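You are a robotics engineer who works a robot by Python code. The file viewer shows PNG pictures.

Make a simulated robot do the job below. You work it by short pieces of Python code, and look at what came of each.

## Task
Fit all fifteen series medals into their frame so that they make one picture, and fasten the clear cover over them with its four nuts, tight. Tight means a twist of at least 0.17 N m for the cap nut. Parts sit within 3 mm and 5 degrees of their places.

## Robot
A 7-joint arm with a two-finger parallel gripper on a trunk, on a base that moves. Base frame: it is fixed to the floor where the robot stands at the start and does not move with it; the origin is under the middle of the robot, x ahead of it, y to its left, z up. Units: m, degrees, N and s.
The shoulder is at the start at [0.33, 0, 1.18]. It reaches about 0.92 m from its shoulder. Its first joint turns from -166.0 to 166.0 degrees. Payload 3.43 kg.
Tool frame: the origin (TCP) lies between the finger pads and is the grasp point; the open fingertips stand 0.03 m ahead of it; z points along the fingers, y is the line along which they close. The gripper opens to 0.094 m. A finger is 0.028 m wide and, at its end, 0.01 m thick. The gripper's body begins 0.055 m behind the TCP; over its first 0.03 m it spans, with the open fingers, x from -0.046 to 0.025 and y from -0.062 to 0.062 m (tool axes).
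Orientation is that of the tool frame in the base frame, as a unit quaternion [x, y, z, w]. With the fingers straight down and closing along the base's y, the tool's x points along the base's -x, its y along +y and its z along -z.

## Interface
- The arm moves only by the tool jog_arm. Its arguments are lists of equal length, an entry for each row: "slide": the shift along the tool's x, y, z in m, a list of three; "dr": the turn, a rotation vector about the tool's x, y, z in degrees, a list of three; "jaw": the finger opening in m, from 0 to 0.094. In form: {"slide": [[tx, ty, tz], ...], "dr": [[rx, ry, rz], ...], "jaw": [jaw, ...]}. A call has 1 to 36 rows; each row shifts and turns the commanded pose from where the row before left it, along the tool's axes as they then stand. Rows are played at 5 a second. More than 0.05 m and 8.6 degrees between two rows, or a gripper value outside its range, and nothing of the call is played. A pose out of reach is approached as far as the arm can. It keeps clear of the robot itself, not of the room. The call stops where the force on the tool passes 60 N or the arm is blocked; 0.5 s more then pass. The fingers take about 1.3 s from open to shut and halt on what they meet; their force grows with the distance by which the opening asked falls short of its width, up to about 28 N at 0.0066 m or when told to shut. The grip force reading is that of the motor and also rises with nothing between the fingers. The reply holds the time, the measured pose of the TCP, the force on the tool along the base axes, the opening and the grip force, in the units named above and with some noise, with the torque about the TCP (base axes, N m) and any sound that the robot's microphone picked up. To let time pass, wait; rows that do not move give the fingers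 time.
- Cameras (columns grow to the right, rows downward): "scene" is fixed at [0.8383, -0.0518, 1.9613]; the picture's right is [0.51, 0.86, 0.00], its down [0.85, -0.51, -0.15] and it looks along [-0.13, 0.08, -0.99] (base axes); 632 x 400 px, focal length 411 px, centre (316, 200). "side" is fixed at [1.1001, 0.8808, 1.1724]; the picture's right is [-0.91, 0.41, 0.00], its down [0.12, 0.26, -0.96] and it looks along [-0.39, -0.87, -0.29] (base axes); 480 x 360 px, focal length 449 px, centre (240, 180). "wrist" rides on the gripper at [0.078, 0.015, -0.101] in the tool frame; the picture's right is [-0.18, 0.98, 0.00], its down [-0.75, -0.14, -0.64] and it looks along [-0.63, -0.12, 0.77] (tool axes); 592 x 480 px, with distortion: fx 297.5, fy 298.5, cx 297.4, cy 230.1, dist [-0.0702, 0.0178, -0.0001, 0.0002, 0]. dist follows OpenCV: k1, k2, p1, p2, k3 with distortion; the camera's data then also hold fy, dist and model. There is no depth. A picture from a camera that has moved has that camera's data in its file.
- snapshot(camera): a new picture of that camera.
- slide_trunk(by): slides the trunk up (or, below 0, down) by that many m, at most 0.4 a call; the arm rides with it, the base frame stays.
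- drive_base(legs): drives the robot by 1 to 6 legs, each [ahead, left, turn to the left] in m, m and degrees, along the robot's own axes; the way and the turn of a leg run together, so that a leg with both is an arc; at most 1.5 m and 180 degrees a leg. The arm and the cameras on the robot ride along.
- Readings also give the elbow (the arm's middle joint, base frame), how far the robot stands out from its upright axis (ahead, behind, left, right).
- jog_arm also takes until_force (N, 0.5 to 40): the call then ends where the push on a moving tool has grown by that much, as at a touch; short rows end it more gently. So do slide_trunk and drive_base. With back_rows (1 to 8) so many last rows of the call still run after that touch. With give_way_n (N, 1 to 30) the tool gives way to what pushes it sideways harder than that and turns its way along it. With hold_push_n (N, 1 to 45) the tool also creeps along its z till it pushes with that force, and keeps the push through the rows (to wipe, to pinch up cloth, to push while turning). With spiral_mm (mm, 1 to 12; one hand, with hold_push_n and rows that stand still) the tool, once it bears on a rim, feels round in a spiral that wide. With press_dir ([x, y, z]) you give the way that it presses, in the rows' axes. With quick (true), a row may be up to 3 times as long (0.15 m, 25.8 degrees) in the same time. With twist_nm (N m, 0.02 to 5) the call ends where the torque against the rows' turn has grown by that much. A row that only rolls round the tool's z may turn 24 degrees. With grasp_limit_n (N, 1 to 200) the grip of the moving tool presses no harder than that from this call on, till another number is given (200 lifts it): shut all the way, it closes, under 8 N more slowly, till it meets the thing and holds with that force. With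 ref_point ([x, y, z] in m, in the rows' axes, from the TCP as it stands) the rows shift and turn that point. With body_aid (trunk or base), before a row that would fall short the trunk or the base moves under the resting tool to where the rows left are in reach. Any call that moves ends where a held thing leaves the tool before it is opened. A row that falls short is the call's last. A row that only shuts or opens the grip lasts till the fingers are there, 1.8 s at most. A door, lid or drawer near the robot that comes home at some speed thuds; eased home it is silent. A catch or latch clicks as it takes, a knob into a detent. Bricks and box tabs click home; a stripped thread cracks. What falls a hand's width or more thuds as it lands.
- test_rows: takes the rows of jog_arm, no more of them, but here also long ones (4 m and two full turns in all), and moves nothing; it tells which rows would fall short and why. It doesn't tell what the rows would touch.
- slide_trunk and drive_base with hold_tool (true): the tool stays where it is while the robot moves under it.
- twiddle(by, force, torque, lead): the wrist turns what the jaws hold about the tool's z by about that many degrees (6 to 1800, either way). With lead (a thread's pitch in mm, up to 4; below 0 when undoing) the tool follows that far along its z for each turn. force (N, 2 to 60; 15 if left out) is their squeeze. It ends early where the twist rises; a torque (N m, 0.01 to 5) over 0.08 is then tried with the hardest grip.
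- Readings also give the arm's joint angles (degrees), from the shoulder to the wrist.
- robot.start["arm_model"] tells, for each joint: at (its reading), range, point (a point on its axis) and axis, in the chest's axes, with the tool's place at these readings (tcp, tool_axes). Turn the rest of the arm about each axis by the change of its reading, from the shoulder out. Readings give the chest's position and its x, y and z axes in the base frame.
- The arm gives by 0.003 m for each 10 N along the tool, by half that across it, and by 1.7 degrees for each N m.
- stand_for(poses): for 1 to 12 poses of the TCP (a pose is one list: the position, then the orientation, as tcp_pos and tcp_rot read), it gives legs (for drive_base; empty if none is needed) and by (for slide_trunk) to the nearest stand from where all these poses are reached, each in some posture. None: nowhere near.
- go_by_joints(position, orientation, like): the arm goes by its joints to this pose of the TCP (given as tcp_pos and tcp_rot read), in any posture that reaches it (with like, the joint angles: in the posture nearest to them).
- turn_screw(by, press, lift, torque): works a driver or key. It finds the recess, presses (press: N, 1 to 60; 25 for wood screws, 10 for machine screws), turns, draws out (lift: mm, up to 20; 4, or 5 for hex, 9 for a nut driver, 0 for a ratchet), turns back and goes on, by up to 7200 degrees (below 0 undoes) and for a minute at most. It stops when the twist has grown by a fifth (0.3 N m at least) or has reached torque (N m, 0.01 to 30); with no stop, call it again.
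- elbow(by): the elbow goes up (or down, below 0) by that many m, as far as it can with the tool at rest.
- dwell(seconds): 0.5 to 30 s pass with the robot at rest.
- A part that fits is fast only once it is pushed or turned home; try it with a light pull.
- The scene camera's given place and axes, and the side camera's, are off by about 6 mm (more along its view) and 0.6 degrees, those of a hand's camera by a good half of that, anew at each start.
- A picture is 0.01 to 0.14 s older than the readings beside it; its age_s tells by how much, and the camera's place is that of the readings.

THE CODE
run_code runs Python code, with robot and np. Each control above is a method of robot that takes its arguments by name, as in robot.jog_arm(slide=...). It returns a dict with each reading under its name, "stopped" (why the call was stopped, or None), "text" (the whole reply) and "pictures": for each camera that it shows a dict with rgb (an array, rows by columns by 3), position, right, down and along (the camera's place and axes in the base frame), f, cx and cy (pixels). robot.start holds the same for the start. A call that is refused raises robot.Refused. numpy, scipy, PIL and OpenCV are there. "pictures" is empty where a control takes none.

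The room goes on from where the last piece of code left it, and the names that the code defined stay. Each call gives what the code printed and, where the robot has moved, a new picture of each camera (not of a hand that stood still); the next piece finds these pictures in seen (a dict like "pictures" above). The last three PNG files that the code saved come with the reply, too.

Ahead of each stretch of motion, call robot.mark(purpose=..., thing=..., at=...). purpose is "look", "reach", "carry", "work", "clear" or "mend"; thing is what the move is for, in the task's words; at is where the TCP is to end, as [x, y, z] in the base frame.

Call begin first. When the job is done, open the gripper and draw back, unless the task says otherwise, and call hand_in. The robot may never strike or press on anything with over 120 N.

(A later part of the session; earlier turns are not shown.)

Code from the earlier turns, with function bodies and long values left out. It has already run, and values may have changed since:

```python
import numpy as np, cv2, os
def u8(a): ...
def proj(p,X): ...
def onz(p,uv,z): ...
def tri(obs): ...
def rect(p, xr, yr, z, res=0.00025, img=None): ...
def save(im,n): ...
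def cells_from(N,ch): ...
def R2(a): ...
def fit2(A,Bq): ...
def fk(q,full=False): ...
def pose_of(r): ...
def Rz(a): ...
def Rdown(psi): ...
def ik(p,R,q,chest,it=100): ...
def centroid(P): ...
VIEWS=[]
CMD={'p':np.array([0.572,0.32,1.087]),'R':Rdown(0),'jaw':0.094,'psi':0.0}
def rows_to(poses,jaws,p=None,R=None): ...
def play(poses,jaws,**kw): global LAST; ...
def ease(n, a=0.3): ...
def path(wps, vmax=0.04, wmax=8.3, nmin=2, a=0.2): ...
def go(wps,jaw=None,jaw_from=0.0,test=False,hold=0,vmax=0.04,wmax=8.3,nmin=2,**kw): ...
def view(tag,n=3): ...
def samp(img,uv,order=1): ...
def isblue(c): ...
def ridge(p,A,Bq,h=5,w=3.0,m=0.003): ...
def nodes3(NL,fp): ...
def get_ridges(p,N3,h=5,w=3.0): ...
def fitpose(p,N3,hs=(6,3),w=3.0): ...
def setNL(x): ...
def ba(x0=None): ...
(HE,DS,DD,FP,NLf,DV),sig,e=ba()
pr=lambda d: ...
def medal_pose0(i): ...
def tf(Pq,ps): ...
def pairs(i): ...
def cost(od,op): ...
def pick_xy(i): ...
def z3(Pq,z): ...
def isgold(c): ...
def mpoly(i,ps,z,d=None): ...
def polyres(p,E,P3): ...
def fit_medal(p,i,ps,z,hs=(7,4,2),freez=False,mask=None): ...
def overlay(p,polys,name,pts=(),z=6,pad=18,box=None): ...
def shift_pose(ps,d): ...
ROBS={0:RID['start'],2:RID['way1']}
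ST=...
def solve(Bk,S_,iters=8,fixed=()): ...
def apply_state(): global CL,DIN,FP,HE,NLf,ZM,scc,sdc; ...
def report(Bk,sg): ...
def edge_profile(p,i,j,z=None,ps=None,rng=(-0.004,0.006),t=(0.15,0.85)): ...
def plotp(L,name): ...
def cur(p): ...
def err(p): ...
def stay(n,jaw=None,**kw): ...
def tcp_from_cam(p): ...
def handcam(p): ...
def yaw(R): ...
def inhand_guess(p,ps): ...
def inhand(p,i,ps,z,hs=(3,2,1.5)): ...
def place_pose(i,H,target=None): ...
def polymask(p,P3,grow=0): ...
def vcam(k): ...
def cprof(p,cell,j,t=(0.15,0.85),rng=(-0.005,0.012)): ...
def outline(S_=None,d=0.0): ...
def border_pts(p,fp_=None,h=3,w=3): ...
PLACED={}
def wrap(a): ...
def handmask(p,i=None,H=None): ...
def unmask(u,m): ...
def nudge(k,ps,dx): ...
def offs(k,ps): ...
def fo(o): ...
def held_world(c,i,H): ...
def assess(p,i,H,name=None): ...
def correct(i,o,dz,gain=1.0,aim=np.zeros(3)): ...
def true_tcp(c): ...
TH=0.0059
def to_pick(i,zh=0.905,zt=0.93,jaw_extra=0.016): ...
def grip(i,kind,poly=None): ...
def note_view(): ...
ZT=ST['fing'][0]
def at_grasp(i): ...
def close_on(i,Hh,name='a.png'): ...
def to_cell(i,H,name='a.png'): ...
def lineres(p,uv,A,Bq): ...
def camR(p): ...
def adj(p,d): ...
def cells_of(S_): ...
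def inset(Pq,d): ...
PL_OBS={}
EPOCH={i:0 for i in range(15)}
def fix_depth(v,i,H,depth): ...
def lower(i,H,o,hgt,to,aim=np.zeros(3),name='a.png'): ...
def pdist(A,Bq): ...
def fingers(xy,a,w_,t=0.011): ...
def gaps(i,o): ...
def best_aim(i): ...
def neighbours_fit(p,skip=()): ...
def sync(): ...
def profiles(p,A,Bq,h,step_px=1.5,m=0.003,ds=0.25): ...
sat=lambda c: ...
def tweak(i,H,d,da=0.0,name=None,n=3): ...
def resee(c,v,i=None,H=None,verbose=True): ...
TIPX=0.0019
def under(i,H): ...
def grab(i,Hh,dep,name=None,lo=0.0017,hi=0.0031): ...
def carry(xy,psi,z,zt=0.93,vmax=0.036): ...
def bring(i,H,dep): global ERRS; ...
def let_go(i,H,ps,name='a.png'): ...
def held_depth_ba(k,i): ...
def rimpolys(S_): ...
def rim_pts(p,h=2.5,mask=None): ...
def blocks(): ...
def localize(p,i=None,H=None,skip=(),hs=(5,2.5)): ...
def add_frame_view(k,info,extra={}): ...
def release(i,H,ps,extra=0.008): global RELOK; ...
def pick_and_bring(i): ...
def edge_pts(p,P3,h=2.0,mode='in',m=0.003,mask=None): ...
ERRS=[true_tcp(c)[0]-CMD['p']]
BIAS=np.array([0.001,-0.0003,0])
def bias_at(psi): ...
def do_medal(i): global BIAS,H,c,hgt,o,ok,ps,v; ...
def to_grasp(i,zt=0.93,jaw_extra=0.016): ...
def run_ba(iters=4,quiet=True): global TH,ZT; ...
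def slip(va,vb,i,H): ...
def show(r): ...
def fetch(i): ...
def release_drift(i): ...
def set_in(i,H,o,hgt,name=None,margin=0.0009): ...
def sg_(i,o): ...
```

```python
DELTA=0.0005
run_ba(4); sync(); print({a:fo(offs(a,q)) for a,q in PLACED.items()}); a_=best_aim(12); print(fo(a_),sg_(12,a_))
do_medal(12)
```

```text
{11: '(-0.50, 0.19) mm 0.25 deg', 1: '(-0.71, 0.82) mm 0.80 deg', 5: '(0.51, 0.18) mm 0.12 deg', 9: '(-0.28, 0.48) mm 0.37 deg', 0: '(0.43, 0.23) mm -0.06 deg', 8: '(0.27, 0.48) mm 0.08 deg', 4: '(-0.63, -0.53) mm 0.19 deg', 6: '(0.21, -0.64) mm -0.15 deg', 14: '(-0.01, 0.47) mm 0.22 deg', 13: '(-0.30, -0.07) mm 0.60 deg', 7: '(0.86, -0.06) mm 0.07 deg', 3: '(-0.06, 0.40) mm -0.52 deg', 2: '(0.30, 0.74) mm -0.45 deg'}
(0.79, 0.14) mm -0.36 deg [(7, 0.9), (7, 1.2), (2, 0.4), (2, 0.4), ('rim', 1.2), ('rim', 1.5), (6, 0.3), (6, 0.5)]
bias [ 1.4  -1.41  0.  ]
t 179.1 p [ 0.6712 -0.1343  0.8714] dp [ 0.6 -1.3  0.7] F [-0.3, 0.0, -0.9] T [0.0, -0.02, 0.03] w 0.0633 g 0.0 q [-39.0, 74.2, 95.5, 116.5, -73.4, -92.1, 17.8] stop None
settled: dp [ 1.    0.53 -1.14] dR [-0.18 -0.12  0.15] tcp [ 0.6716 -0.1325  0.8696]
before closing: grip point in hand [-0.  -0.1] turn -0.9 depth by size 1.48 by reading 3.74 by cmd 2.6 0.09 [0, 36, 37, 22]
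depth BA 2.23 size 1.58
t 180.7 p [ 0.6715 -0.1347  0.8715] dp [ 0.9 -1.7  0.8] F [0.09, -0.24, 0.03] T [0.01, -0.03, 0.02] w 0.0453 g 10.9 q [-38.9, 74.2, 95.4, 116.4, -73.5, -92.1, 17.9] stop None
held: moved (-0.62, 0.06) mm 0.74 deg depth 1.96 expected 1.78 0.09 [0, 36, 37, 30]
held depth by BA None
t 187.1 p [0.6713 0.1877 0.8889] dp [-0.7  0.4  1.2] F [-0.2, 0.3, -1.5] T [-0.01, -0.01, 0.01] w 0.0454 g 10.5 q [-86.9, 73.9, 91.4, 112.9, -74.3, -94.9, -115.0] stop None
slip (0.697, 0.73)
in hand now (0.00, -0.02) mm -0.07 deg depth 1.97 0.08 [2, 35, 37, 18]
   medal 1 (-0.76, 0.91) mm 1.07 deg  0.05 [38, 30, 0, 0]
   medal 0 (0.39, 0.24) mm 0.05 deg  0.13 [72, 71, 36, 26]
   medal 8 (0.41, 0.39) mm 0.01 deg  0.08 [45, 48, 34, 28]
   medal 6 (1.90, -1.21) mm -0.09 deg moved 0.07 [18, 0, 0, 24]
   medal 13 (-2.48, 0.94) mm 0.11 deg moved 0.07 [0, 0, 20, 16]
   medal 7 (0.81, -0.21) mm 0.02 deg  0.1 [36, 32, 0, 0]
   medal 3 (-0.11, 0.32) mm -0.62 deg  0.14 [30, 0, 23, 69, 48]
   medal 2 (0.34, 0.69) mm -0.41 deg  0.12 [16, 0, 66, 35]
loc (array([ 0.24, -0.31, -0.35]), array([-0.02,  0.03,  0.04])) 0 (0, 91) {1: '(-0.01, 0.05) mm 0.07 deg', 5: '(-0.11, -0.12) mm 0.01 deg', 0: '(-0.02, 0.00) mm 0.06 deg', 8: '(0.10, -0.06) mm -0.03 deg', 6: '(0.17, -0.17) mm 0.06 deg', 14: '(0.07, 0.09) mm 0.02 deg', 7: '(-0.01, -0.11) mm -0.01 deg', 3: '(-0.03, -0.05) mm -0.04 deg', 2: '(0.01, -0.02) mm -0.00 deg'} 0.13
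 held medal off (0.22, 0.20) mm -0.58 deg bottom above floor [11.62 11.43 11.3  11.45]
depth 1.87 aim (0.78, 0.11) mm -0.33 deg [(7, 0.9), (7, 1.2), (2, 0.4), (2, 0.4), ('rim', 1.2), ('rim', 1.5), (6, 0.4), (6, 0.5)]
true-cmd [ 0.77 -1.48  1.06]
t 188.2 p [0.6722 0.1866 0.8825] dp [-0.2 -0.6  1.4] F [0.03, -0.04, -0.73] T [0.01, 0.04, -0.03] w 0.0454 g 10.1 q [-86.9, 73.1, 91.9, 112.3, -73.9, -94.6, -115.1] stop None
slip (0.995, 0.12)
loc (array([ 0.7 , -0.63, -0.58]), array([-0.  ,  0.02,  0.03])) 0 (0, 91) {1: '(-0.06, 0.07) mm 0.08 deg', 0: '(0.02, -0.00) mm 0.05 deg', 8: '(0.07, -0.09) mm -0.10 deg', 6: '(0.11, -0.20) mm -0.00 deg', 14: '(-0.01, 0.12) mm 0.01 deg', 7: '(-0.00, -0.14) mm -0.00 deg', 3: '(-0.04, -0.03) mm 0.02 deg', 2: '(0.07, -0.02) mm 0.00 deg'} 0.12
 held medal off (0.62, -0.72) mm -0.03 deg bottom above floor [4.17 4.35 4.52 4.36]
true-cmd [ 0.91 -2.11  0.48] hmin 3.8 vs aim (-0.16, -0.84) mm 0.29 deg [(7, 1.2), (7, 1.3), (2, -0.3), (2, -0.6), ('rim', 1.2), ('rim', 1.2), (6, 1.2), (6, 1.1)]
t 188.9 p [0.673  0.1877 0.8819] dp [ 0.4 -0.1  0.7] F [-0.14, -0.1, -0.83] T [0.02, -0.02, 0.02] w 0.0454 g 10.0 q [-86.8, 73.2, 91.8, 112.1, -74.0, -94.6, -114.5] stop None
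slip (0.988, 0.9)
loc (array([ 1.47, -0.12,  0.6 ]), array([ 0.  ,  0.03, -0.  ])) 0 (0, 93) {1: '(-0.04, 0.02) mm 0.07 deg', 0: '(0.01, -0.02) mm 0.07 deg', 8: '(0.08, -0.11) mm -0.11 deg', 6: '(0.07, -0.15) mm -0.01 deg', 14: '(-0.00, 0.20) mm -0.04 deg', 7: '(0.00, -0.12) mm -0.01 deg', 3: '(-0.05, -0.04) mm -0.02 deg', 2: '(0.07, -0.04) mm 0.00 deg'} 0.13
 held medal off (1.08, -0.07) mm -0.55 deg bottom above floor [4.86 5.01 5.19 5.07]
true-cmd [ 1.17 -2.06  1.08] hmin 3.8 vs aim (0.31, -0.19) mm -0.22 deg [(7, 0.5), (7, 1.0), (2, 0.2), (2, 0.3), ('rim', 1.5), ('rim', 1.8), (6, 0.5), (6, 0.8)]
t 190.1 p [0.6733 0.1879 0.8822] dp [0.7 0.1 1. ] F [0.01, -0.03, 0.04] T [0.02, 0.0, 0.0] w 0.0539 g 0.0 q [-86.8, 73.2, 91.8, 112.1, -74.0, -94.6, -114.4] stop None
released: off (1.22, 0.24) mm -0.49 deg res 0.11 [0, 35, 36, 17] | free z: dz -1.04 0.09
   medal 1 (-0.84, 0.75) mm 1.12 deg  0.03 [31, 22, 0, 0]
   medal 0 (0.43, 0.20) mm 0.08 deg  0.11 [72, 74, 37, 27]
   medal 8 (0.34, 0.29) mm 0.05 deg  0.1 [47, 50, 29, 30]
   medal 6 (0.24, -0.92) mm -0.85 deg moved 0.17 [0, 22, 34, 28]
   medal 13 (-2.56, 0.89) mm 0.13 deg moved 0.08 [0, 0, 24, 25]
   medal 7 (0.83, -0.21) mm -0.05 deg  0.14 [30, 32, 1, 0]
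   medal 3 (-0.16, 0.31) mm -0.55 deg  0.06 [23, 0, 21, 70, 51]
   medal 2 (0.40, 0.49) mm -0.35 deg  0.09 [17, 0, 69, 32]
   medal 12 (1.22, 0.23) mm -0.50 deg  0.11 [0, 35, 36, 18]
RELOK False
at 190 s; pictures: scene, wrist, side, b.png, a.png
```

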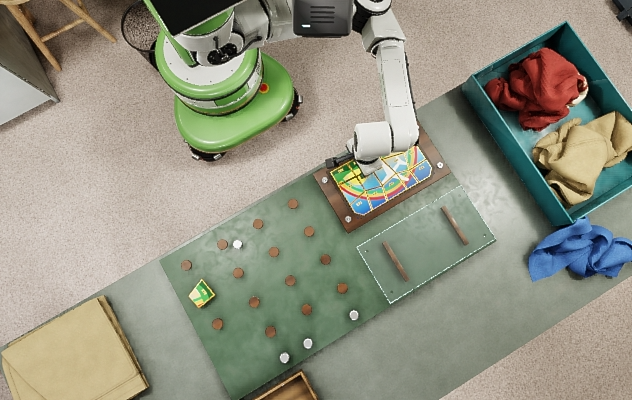

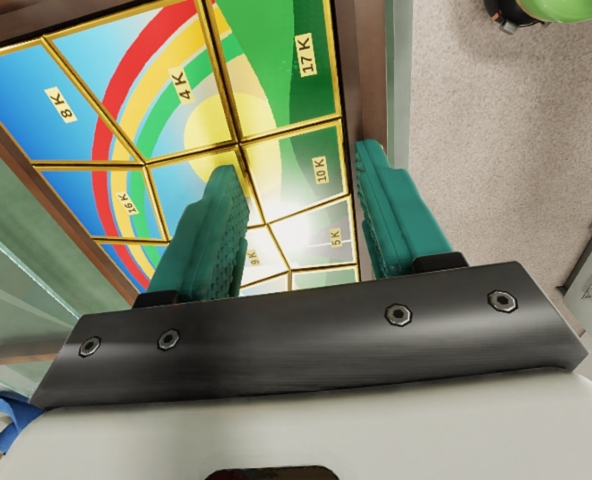

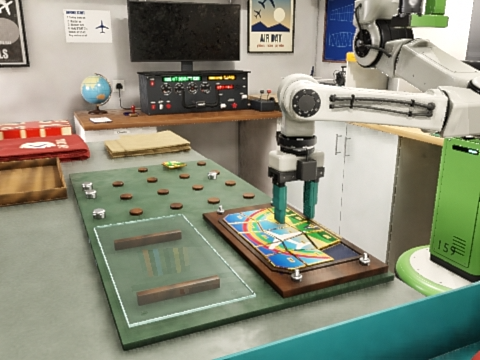

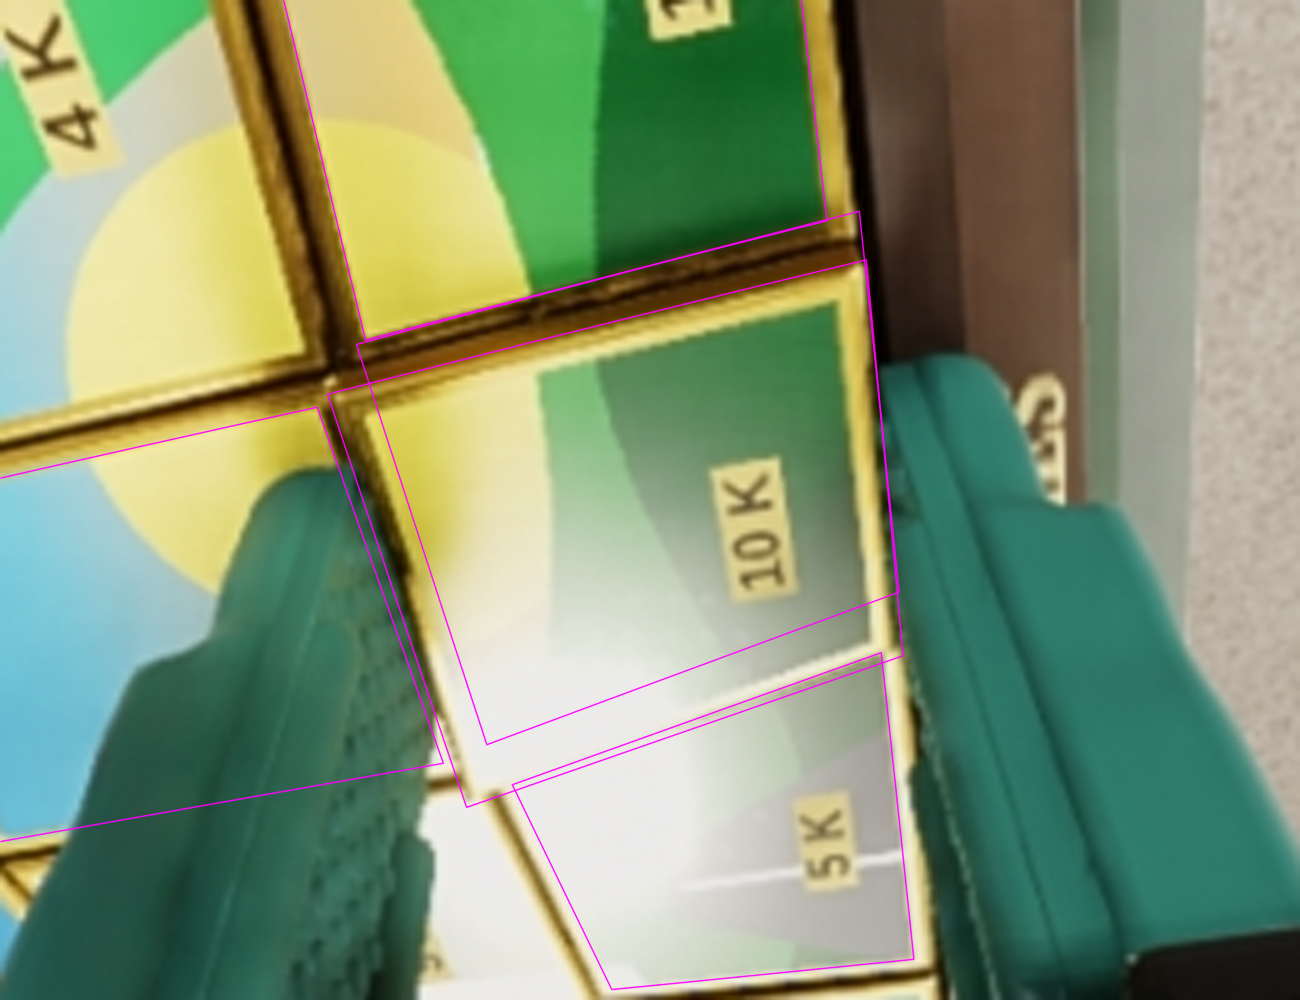

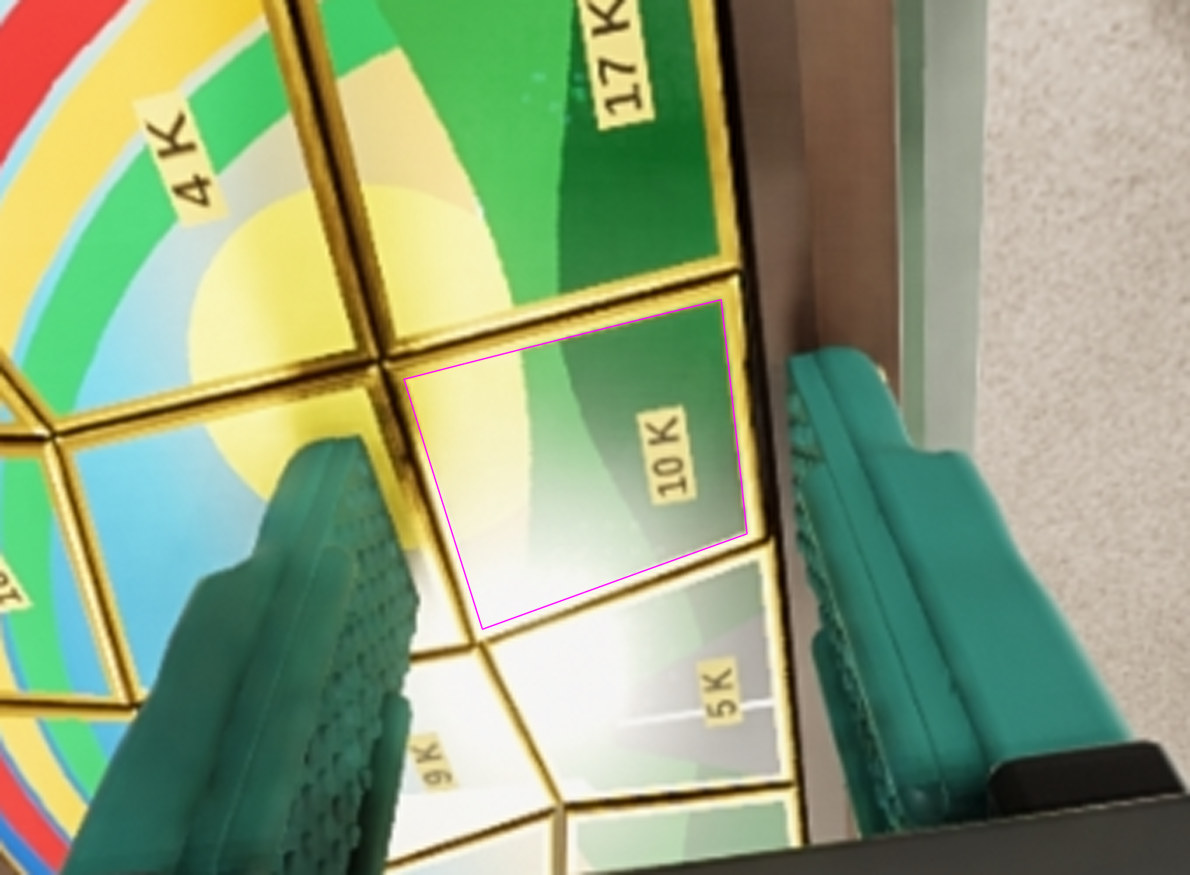

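```python
k=len(VIEWS)-1; PL_OBS.pop((k,6,EPOCH[6]),None); PL_OBS.pop((k,13,EPOCH[13]),None); EPOCH[6]-=1; sync()
a_=best_aim(10); print(fo(a_),sg_(10,a_))
do_medal(10)
```

```text
(-0.28, 0.10) mm 0.11 deg [(4, 0.6), (4, 0.6), (14, 0.6), (14, 0.7), ('rim', 0.4), ('rim', 0.3), ('rim', 0.5), ('rim', 0.4)]
bias [ 1.41 -1.42  0.  ]
t 194.9 p [ 0.7642 -0.352   0.8718] dp [ 1.2 -0.6  1.1] F [0.1, -0.4, -0.2] T [-0.01, -0.01, -0.02] w 0.0718 g 0.0 q [-1.2, 76.0, 87.0, 74.0, -75.7, -89.0, -83.6] stop None
settled: dp [-0.09 -1.63  0.18] dR [0.07 0.03 0.25] tcp [ 0.7629 -0.353   0.8709]
before closing: grip point in hand [0.6 0.7] turn -0.3 depth by size 1.91 by reading 2.42 by cmd 2.6 0.12 [26, 56, 60, 49]
depth BA 1.92 size 1.89
t 196.3 p [ 0.7644 -0.3518  0.8716] dp [ 1.4 -0.4  0.9] F [0.15, -0.08, -0.09] T [-0.03, 0.02, 0.0] w 0.0546 g 10.6 q [-1.2, 75.9, 86.9, 73.9, -75.7, -89.0, -83.5] stop None
held: moved (0.29, -0.79) mm 0.31 deg depth 2.05 expected 1.9 0.12 [21, 55, 59, 49]
held depth by BA None
t 202.0 p [0.6747 0.3361 0.8887] dp [-0.6 -0.8  1.1] F [0.9, 0.3, -1.4] T [0.04, 0.02, 0.02] w 0.0546 g 10.9 q [-93.6, 76.1, 88.2, 93.9, -76.1, -92.4, -91.5] stop None
slip (0.377, 0.58)
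in hand now (0.10, -0.01) mm -0.06 deg depth 1.81 0.11 [10, 48, 59, 27]
   medal 11 (-0.55, 0.19) mm 0.22 deg  0.07 [35, 43, 44, 35]
   medal 5 (0.48, 0.20) mm 0.09 deg  0.08 [48, 38, 85, 53]
   medal 9 (0.04, 0.37) mm -0.27 deg moved 0.15 [22, 35, 36, 49, 19]
   medal 4 (-0.68, -0.52) mm 0.06 deg  0.11 [40, 40, 0, 0]
   medal 14 (-0.01, 0.44) mm 0.29 deg  0.09 [44, 0, 51, 36]
loc (array([ 0.58,  0.34, -0.26]), array([-0.02, -0.  , -0.02])) 0 (0, 23) {11: '(0.00, -0.02) mm -0.03 deg', 1: '(-0.03, -0.00) mm 0.03 deg', 5: '(0.00, 0.01) mm -0.05 deg', 9: '(0.01, -0.00) mm -0.04 deg', 4: '(0.01, -0.03) mm -0.05 deg', 14: '(0.00, -0.03) mm 0.02 deg', 13: '(-0.00, 0.06) mm 0.03 deg'} 0.11
 held medal off (-1.00, -0.40) mm -0.03 deg bottom above floor [10.61 10.5  10.31 10.47]
depth 1.91 aim (-0.28, 0.11) mm 0.10 deg [(4, 0.6), (4, 0.6), (14, 0.6), (14, 0.7), ('rim', 0.4), ('rim', 0.3), ('rim', 0.5), ('rim', 0.4)]
true-cmd [ 0.65 -2.07  0.1 ]
t 203.1 p [0.6758 0.3372 0.8827] dp [ 0.  -0.2  0.9] F [-0.02, 0.02, -1.23] T [-0.03, 0.02, -0.03] w 0.0546 g 10.7 q [-93.6, 75.6, 88.5, 93.4, -75.6, -92.0, -91.1] stop None
slip (0.995, 0.04)
loc (array([ 1.01, -0.42,  0.1 ]), array([-0.  ,  0.01,  0.02])) 0 (0, 18) {11: '(0.02, 0.02) mm -0.00 deg', 1: '(0.00, 0.01) mm 0.00 deg', 5: '(0.03, 0.04) mm -0.05 deg', 9: '(0.03, 0.04) mm -0.02 deg', 4: '(0.00, -0.04) mm 0.06 deg', 14: '(0.06, -0.06) mm 0.09 deg'} 0.11
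 held medal off (-0.58, 0.86) mm -0.01 deg bottom above floor [5.4  5.32 5.12 5.24]
true-cmd [ 0.54 -1.31  0.63] hmin 3.8 vs aim (-0.29, 0.59) mm -0.11 deg [(4, 0.8), (4, 0.9), (14, 1.2), (14, 1.4), ('rim', 0.0), ('rim', 0.0), ('rim', -0.1), ('rim', -0.1)]
t 203.9 p [0.6759 0.3373 0.8823] dp [ 0.1 -0.1  0.5] F [-0.23, 0.19, -0.66] T [-0.01, -0.02, -0.03] w 0.0606 g 0.1 q [-93.6, 75.5, 88.5, 93.3, -75.6, -92.1, -91.6] stop None
released: off (0.13, -0.09) mm -0.69 deg res 0.11 [22, 45, 59, 24] | free z: dz -0.51 0.08
   medal 11 (-0.49, 0.18) mm 0.12 deg  0.09 [24, 36, 46, 36]
   medal 5 (0.49, 0.24) mm -0.01 deg  0.09 [50, 33, 86, 56]
   medal 9 (0.17, 0.38) mm -0.26 deg  0.13 [22, 36, 37, 51, 17]
   medal 4 (-0.60, -0.54) mm 0.22 deg  0.13 [35, 42, 4, 0]
   medal 14 (-0.01, 0.50) mm 0.18 deg  0.1 [51, 0, 52, 48]
   medal 10 (0.13, -0.09) mm -0.69 deg  0.11 [22, 45, 59, 24]
RELOK True
at 204 s; pictures: scene, wrist, side, b.png, a.png
```

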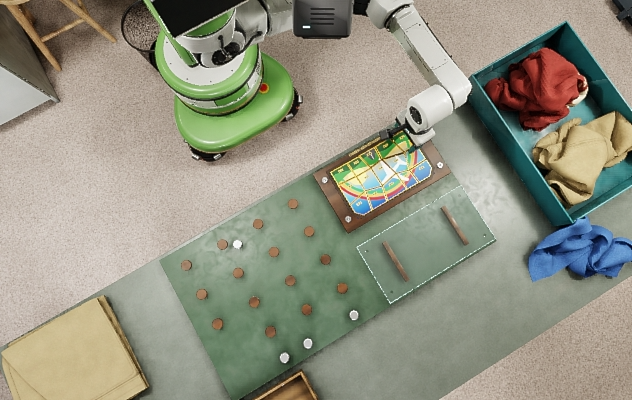

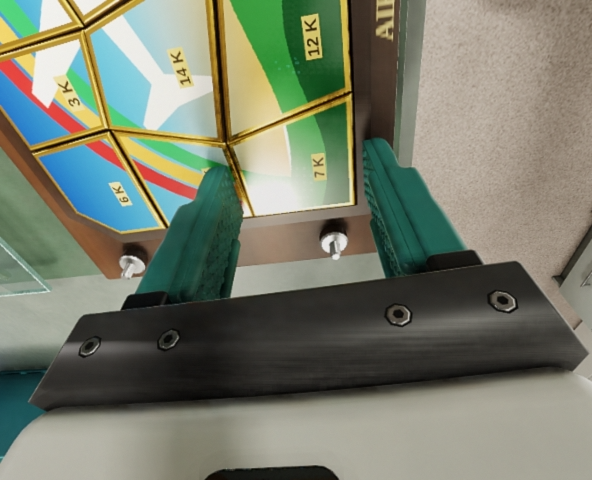

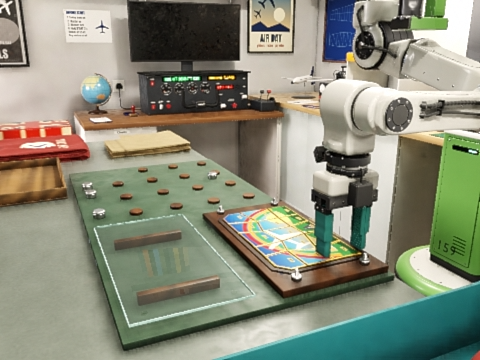

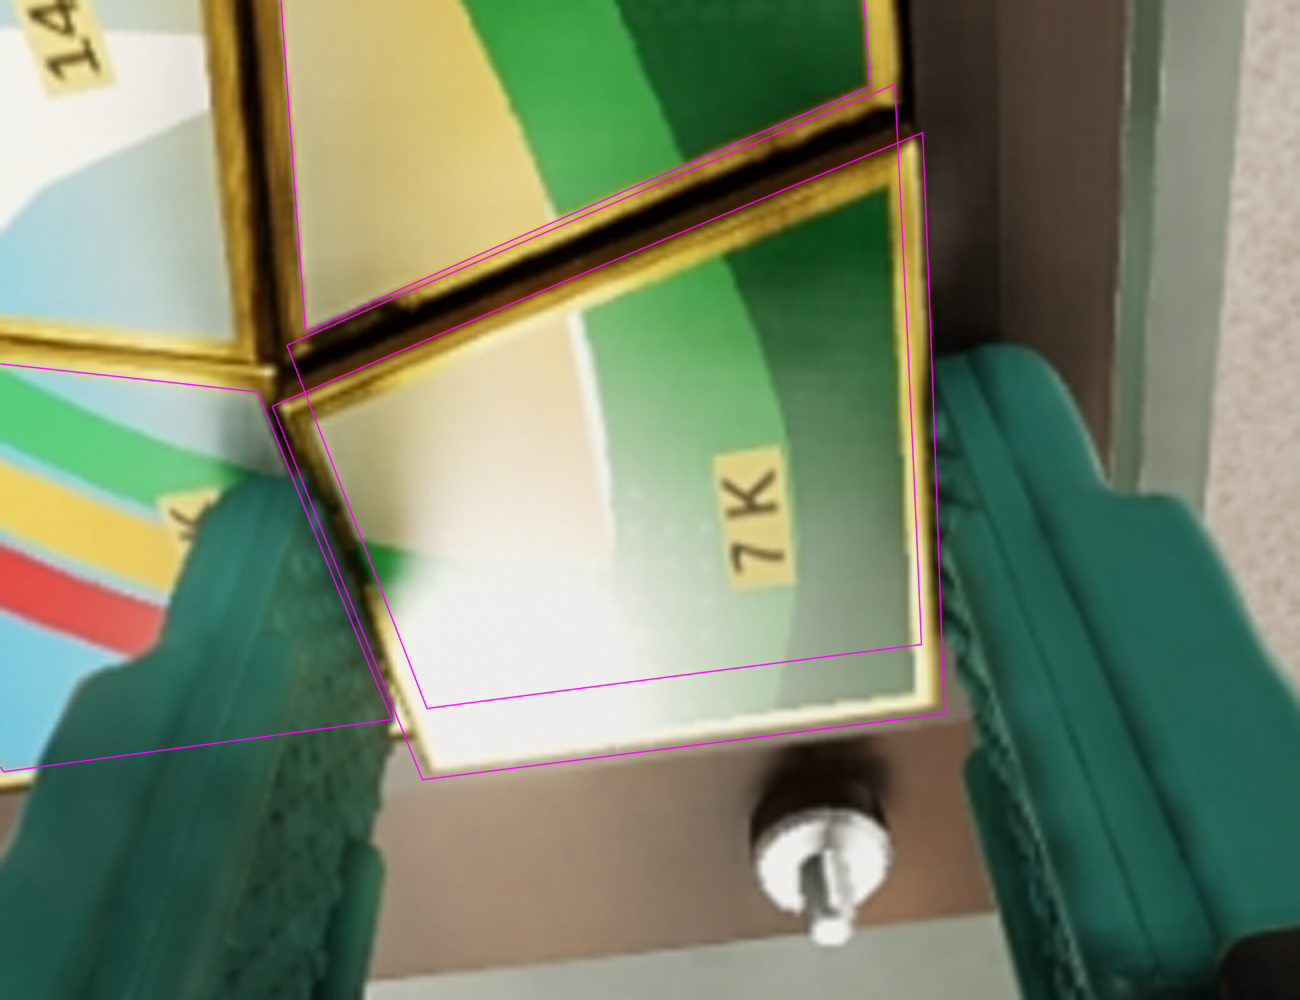

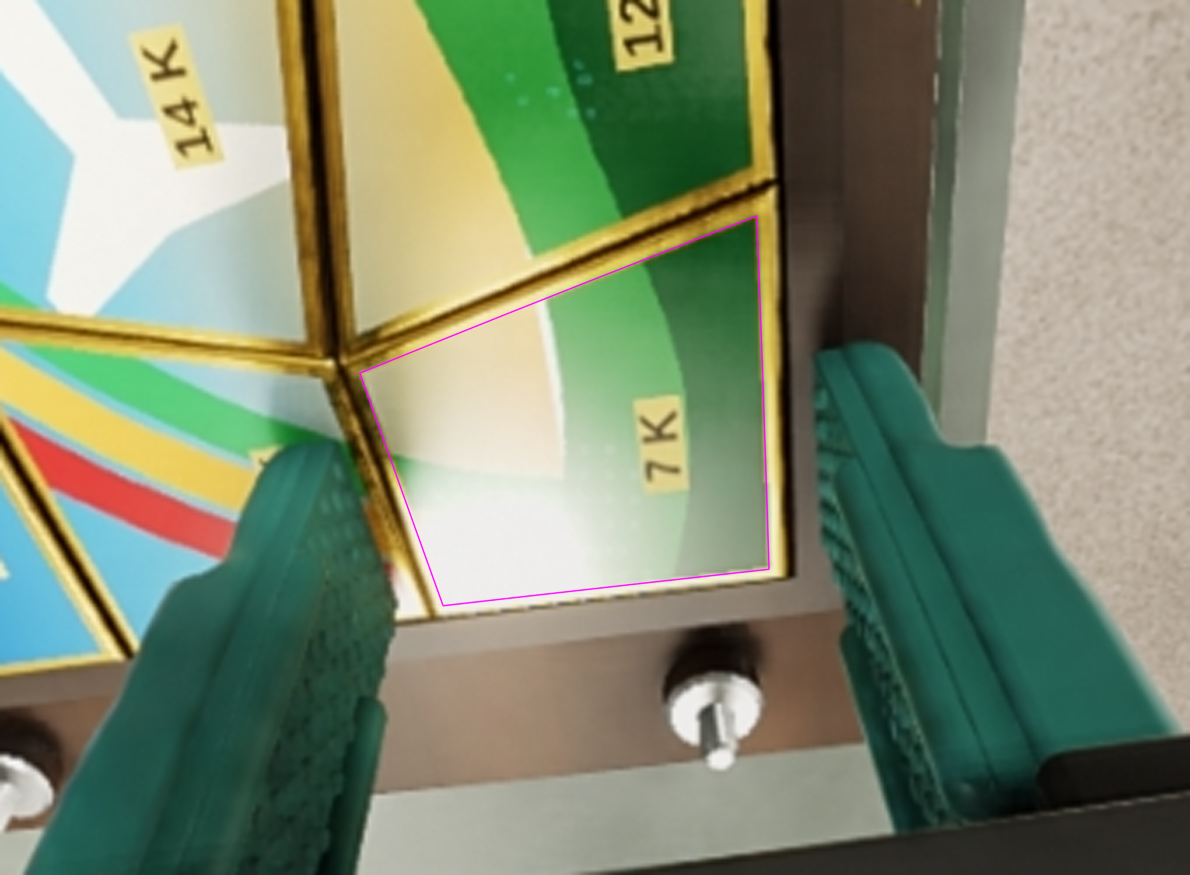

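```python
sg=run_ba(5,quiet=False); sync()
print([(a,p['tag']) for a,p in enumerate(VIEWS) if a in ROBS])
idx={p['tag']:a for a,p in enumerate(VIEWS) if a in ROBS}
def crop(p,X,rad=28,z=8):
    uv=proj(p,np.array(X))[0]; x0,y0=int(uv[0])-rad,int(uv[1])-rad
    im=cv2.warpAffine(p['avg'],np.array([[z,0,-(x0-0.5)*z-0.5],[0,z,-(y0-0.5)*z-0.5]],float),(2*rad*z,2*rad*z),flags=cv2.INTER_CUBIC)
    return u8(im),(x0,y0)
def vis(p,X,mg=12):
    cc=(np.array(X)-p['position'])@camR(p).T
    if cc[2]<0.03 or np.hypot(cc[0],cc[1])>1.5*cc[2]: return False
    uv=proj(p,np.array(X))[0]
    return mg<uv[0]<592-mg and mg<uv[1]<300 and handmask(p)[int(uv[1]),int(uv[0])]==0
ST0=[[0.7870,0.3825],[0.7870,0.0835],[0.661,0.3825],[0.661,0.0835]]
for s_ in ST0: print(s_,[(a,VIEWS[a]['tag']) for a in ROBS if vis(vcam(a),s_+[0.858])])
HO0=[[0.885,0.3825],[0.885,0.0835],[1.011,0.3825],[1.011,0.0835]]
for s_ in HO0: print(s_,[(a,VIEWS[a]['tag']) for a in range(len(VIEWS)) if 'v%d'%a in ST and vis(vcam(a),s_+[0.851],4)])
```

```text
BA 20s he (array([-1.66,  1.84,  8.67]), array([0.04, 0.23, 0.28])) {'fp': ([724.37, 232.88, -0.18, 846.56], [0.12, 0.12, 0.68, 0.3]), 'zm': ([846.74], [0.31]), 'din': ([2.8], [0.01]), 'th': ([6.02], [0.03]), 'ch': ([18.04], [0.04]), 'bo': ([0.22], [0.02])}
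[(0, 'start'), (2, 'way1b'), (6, 'over11'), (12, 'rel11'), (16, 'over1'), (19, 'rel1'), (22, 'over5'), (27, 'rel5'), (30, 'over9'), (32, 'rel9'), (35, 'over0'), (37, 'rel0'), (41, 'over8'), (44, 'rel8'), (47, 'over4'), (50, 'rel4'), (53, 'over6'), (55, 'rel6'), (58, 'over14'), (60, 'rel14'), (63, 'over13'), (68, 'rel13'), (71, 'over7'), (73, 'rel7'), (76, 'over3'), (78, 'rel3'), (82, 'over2'), (84, 'rel2'), (87, 'over12'), (90, 'rel12'), (93, 'over10'), (95, 'rel10')]
[0.787, 0.3825] [(0, 'start'), (2, 'way1b'), (6, 'over11'), (12, 'rel11'), (30, 'over9'), (32, 'rel9'), (93, 'over10')]
[0.787, 0.0835] [(41, 'over8'), (76, 'over3'), (78, 'rel3'), (82, 'over2'), (84, 'rel2')]
[0.661, 0.3825] [(0, 'start'), (2, 'way1b'), (93, 'over10'), (95, 'rel10')]
[0.661, 0.0835] [(0, 'start'), (71, 'over7'), (82, 'over2'), (84, 'rel2')]
[0.885, 0.3825] [(2, 'way1b'), (47, 'over4'), (50, 'rel4'), (93, 'over10'), (95, 'rel10')]
[0.885, 0.0835] [(74, 'grasp3'), (76, 'over3'), (78, 'rel3')]
[1.011, 0.3825] [(2, 'way1b')]
[1.011, 0.0835] []
at 204 s; pictures: none, as the robot has not moved
```

```python
cir=lambda c_,r_,z,n=36:np.c_[c_[0]+r_*np.cos(np.arange(n)*2*np.pi/n),c_[1]+r_*np.sin(np.arange(n)*2*np.pi/n),np.full(n,z)]
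def tile(items,name,cols=3,rad=28,z=8):
    ims=[]
    for p,X,polys,lab in items:
        im,(x0,y0)=crop(p,X,rad,z); im=np.ascontiguousarray(im)
        for q in polys: cv2.polylines(im,[np.round(((proj(p,q)-[x0,y0]+0.5)*z-0.5)*16).astype(np.int32)],True,(255,0,255),1,cv2.LINE_AA,4)
        cv2.putText(im,'%s %d,%d'%(lab,x0,y0),(4,16),0,0.5,(255,0,0),1); ims.append(im)
    while len(ims)%cols: ims.append(np.zeros_like(ims[0]))
    save(np.vstack([np.hstack(ims[a:a+cols]) for a in range(0,len(ims),cols)]),name)
def studs(sx=0.063,sy=0.1495): return [tf(np.array([a*sx,b*sy]),FP[:3]) for a in(1,-1) for b in(1,-1)]
SS=studs(); zf=FP[3]
def sm(c_,zc=0.0063,zt=0.0175,rc=0.008,rs=0.003): return [cir(c_,rc,zf+zc),cir(c_,rs,zf+zc),cir(c_,rs,zf+zt)]
L=[(0,12),(0,30),(0,93),(1,76),(1,84),(1,41),(2,95),(2,32),(3,73)]
tile([(vcam(k),np.r_[SS[j],zf+0.011],sm(SS[j]),'s%d v%d'%(j,k)) for j,k in L],'a.png')
tile([(vcam(k),np.r_[SS[j],zf+0.011],[],'s%d v%d'%(j,k)) for j,k in L],'b.png')
tile([(vcam(k),HO0[j]+[0.851],[],'h%d v%d'%(j,k)) for j,k in [(0,30),(0,50),(0,95),(1,76),(1,78),(0,2)]],'c.png')
```

```text
at 204 s; pictures: a.png, b.png, c.png
```

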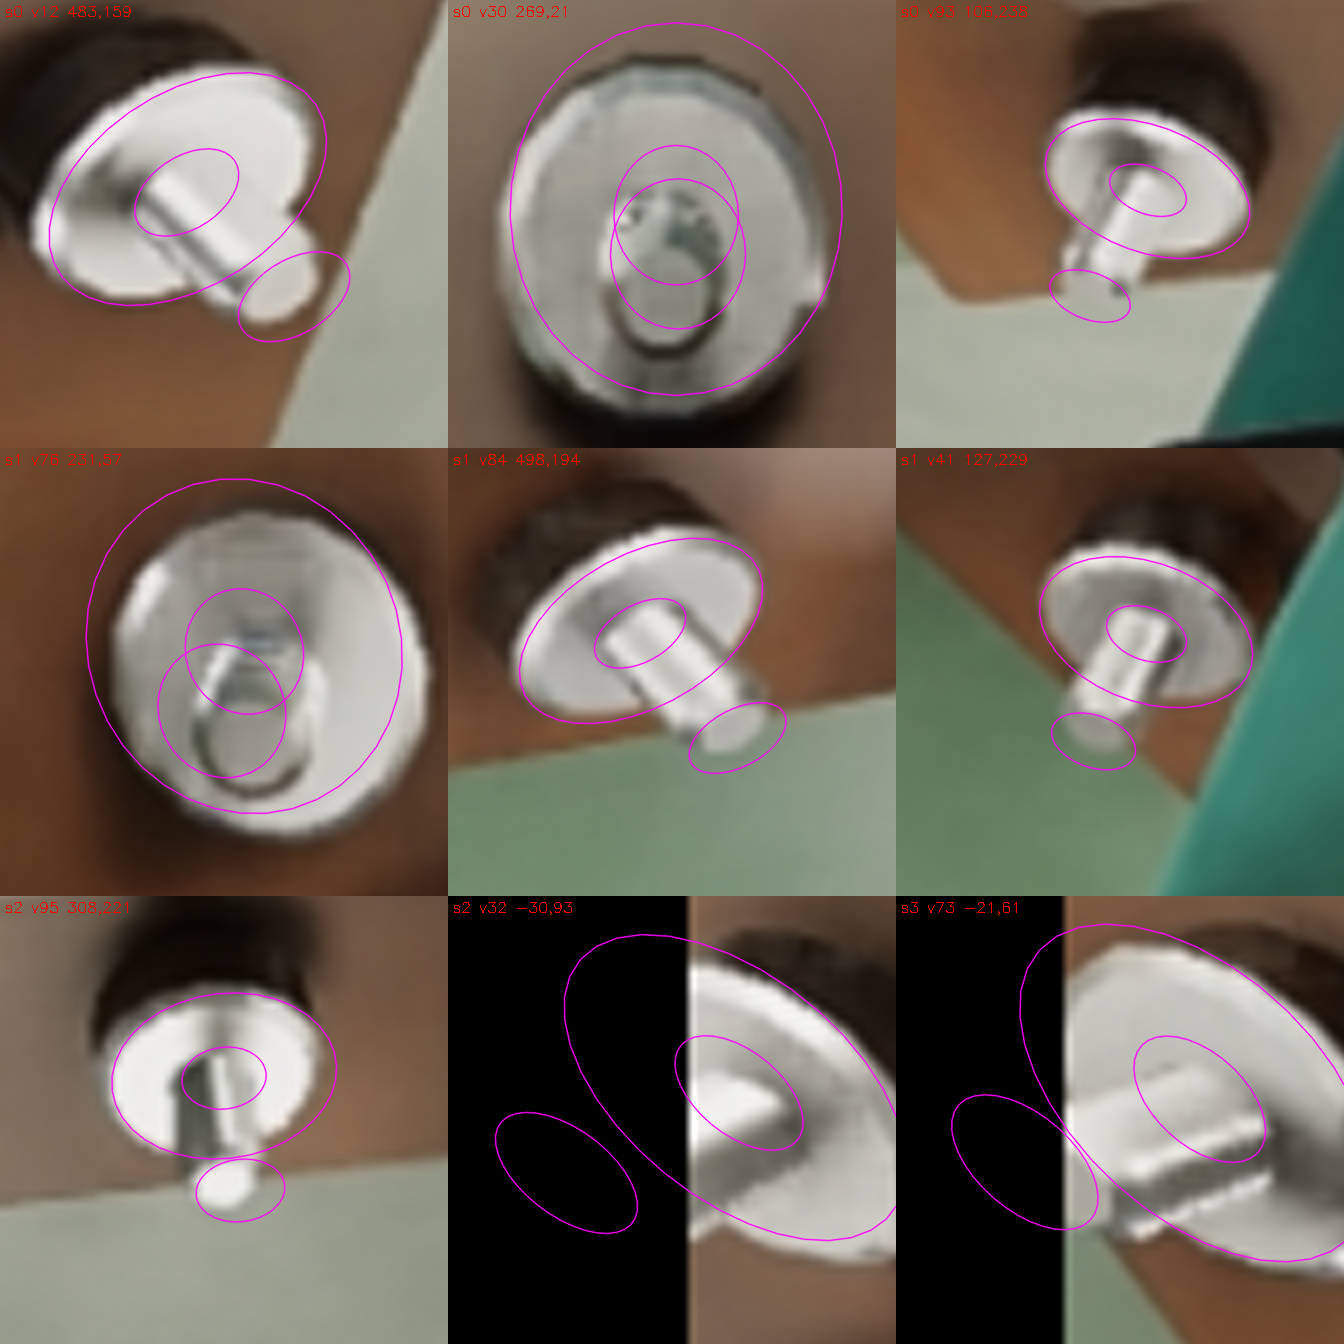

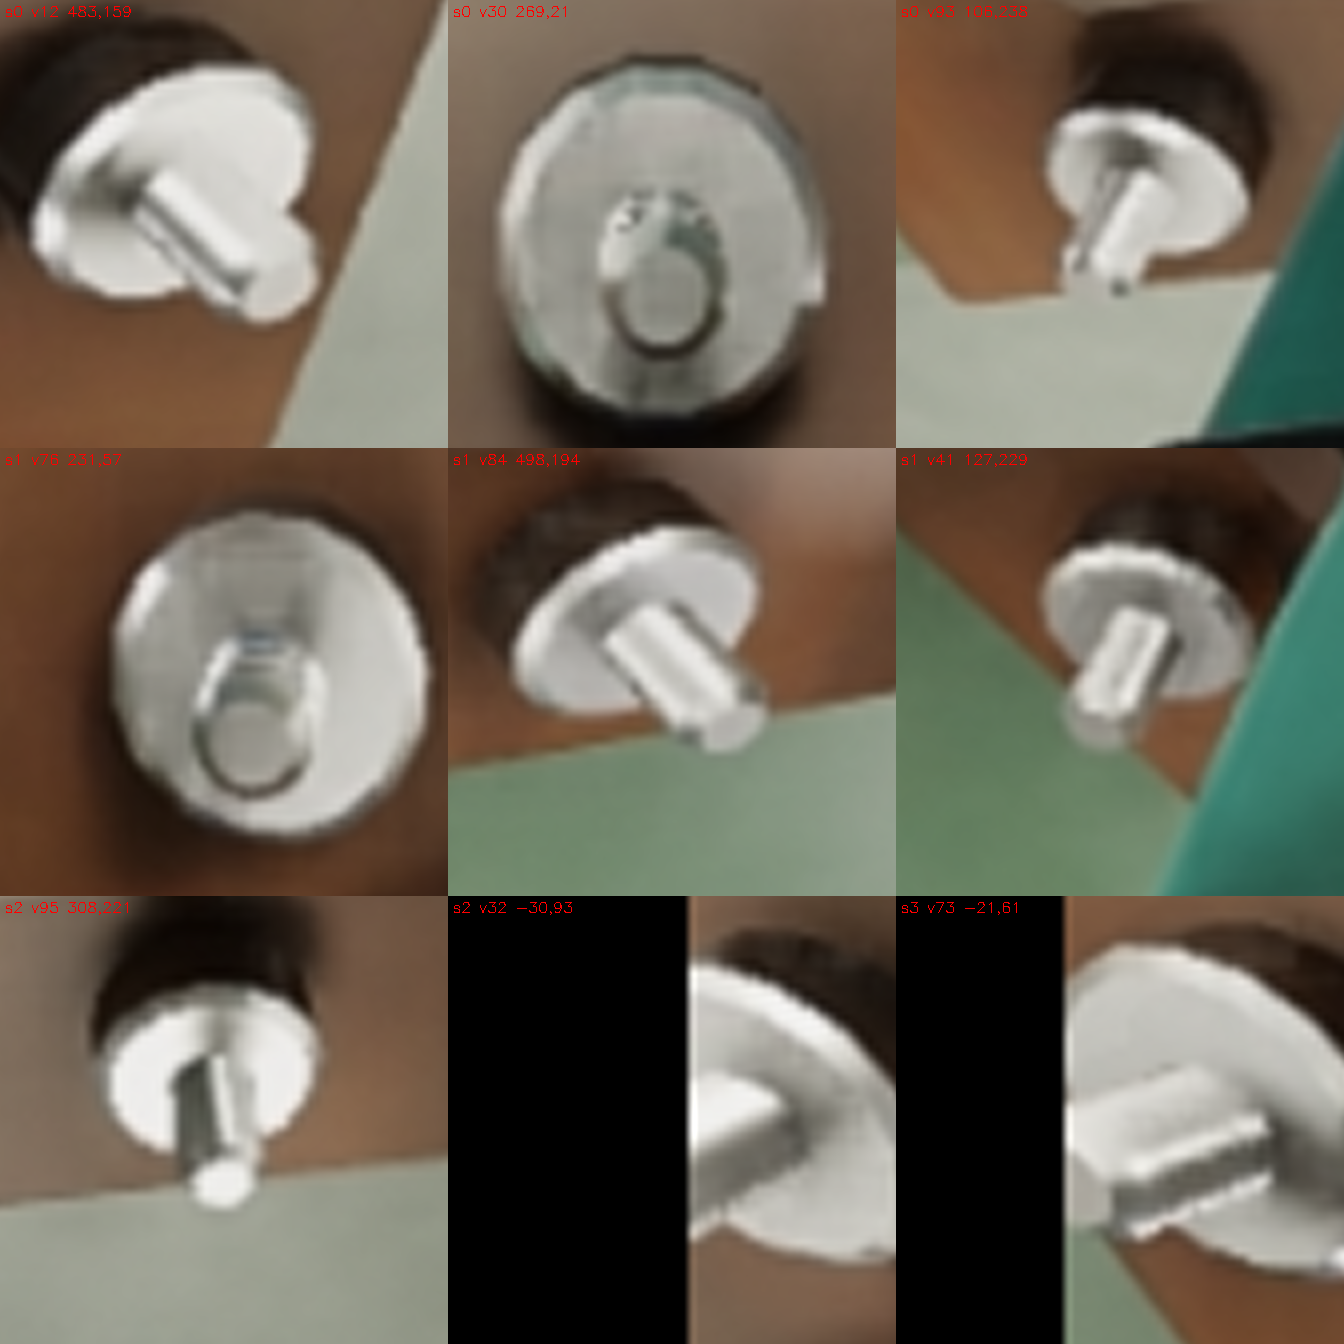

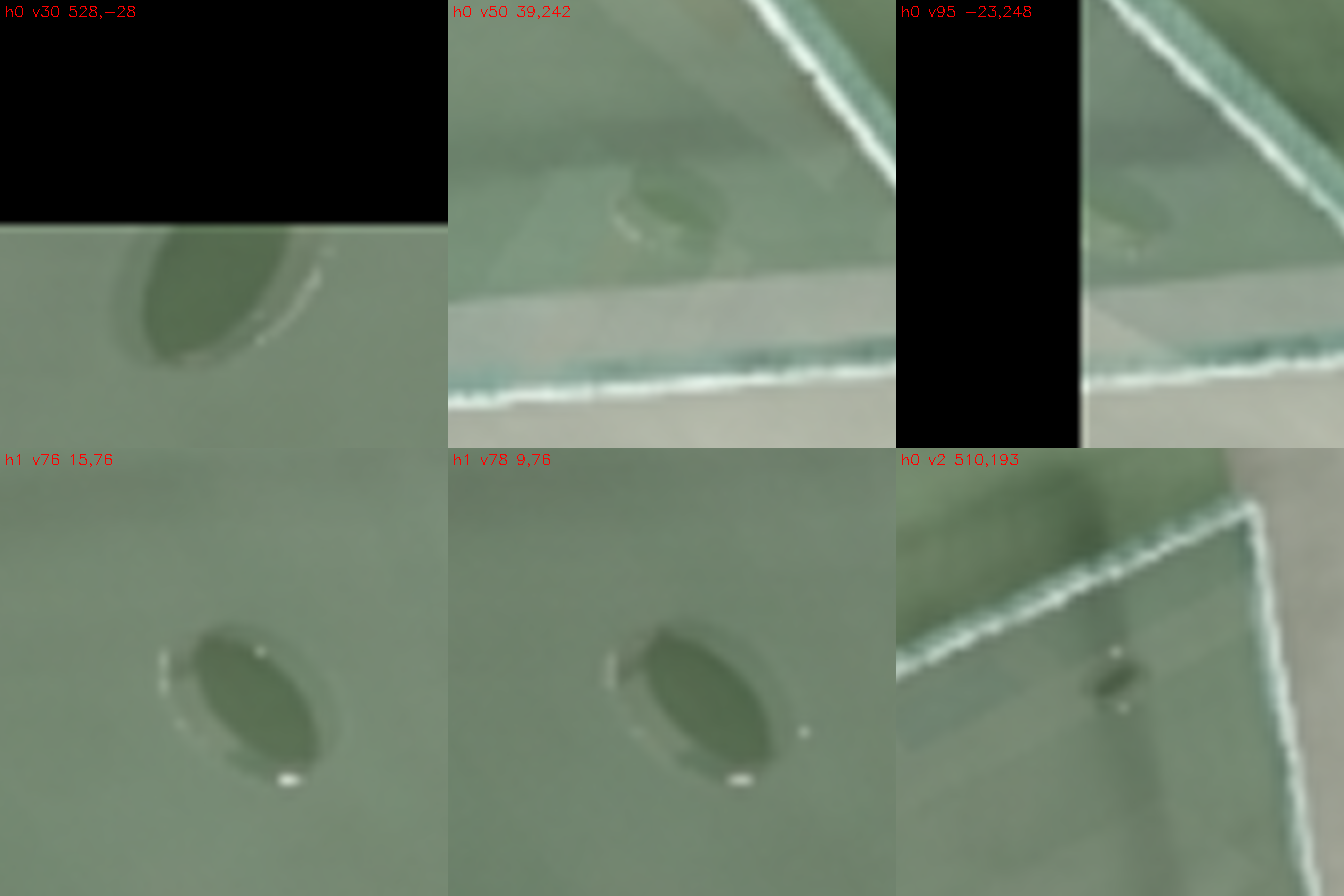

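```python
def tuv(k,X,xy,rad=28,z=8):
    uv=proj(vcam(k),np.array(X))[0]; return np.array([int(uv[0])-rad,int(uv[1])-rad])+(np.array(xy)+0.5)/z-0.5
loc=lambda X:np.round(np.r_[R2(-FP[2])@(X[:2]-FP[:2]),X[2]-FP[3]]*1000,2)
X0=lambda j:np.r_[SS[j],zf+0.011]
for j,ob in [(0,[(12,(276,285)),(30,(216,299)),(93,(202,290))]),(1,[(76,(251,294)),(84,(285,279)),(41,(198,282))])]:
    X,e=tri([(vcam(k),tuv(k,X0(j),xy)) for k,xy in ob]); print('tip',j,loc(X),e)
print('tip2',loc(onz(vcam(95),tuv(95,X0(2),(221,289)),X[2])[0]))
for j,ob in [(0,[(12,(172,184)),(30,(214,238)),(93,(253,183))]),(1,[(76,(269,226)),(84,(188,174)),(41,(253,176))])]:
    X,e=tri([(vcam(k),tuv(k,X0(j),xy)) for k,xy in ob]); print('collar',j,loc(X),e)
def topv(k,xr,yr,z,res=0.0001):
    im=rect(vcam(k) if not isinstance(k,dict) else k,xr,yr,z,res)
    im=np.ascontiguousarray(im)
    for x in np.arange(np.ceil(xr[0]*100)/100,xr[1],0.01):
        r_=int(round((xr[1]-x)/res)); cv2.line(im,(0,r_),(im.shape[1],r_),(255,0,0),1) if False else cv2.line(im,(0,r_),(14,r_),(255,0,0),1); cv2.putText(im,'%.2f'%x,(16,r_+4),0,0.4,(255,0,0),1)
    for y in np.arange(np.ceil(yr[0]*100)/100,yr[1],0.01):
        c_=int(round((yr[1]-y)/res)); cv2.line(im,(c_,0),(c_,14),(255,0,0),1); cv2.putText(im,'%.2f'%y,(c_-14,26),0,0.4,(255,0,0),1)
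    return im
A=[topv(k,(0.855,0.905),(0.055,0.105),0.852) for k in (76,78)]+[topv(k,(0.855,0.905),(0.36,0.41),0.852) for k in (30,50)]
save(np.vstack([np.hstack([a[:499,:499] for a in A[:2]]),np.hstack([a[:499,:499] for a in A[2:]])]),'a.png')
save(u8(cv2.resize(VIEWS[78]['avg'][20:300,0:240],None,fx=4,fy=4,interpolation=cv2.INTER_CUBIC)),'b.png')
save(u8(cv2.resize(VIEWS[30]['avg'][0:330,350:592],None,fx=3.5,fy=3.5,interpolation=cv2.INTER_CUBIC)),'c.png')
```

```text
tip 0 [ 61.82 148.15  17.87] [array([0.5, 0.1]), array([-0.9, -0.6]), array([-0.7, -0.5])]
tip 1 [  61.87 -148.05   17.95] [array([-0.3,  0.3]), array([-0.4,  0.2]), array([0.1, 0. ])]
tip2 [-61.75 148.33  17.95]
collar 0 [ 62.26 148.59   6.37] [array([0.4, 0. ]), array([0.2, 0.2]), array([ 0.1, -0.2])]
collar 1 [  62.08 -148.27    6.56] [array([-0.5,  0.4]), array([-0.4,  0.2]), array([ 0. , -0.1])]
at 204 s; pictures: a.png, b.png, c.png
```

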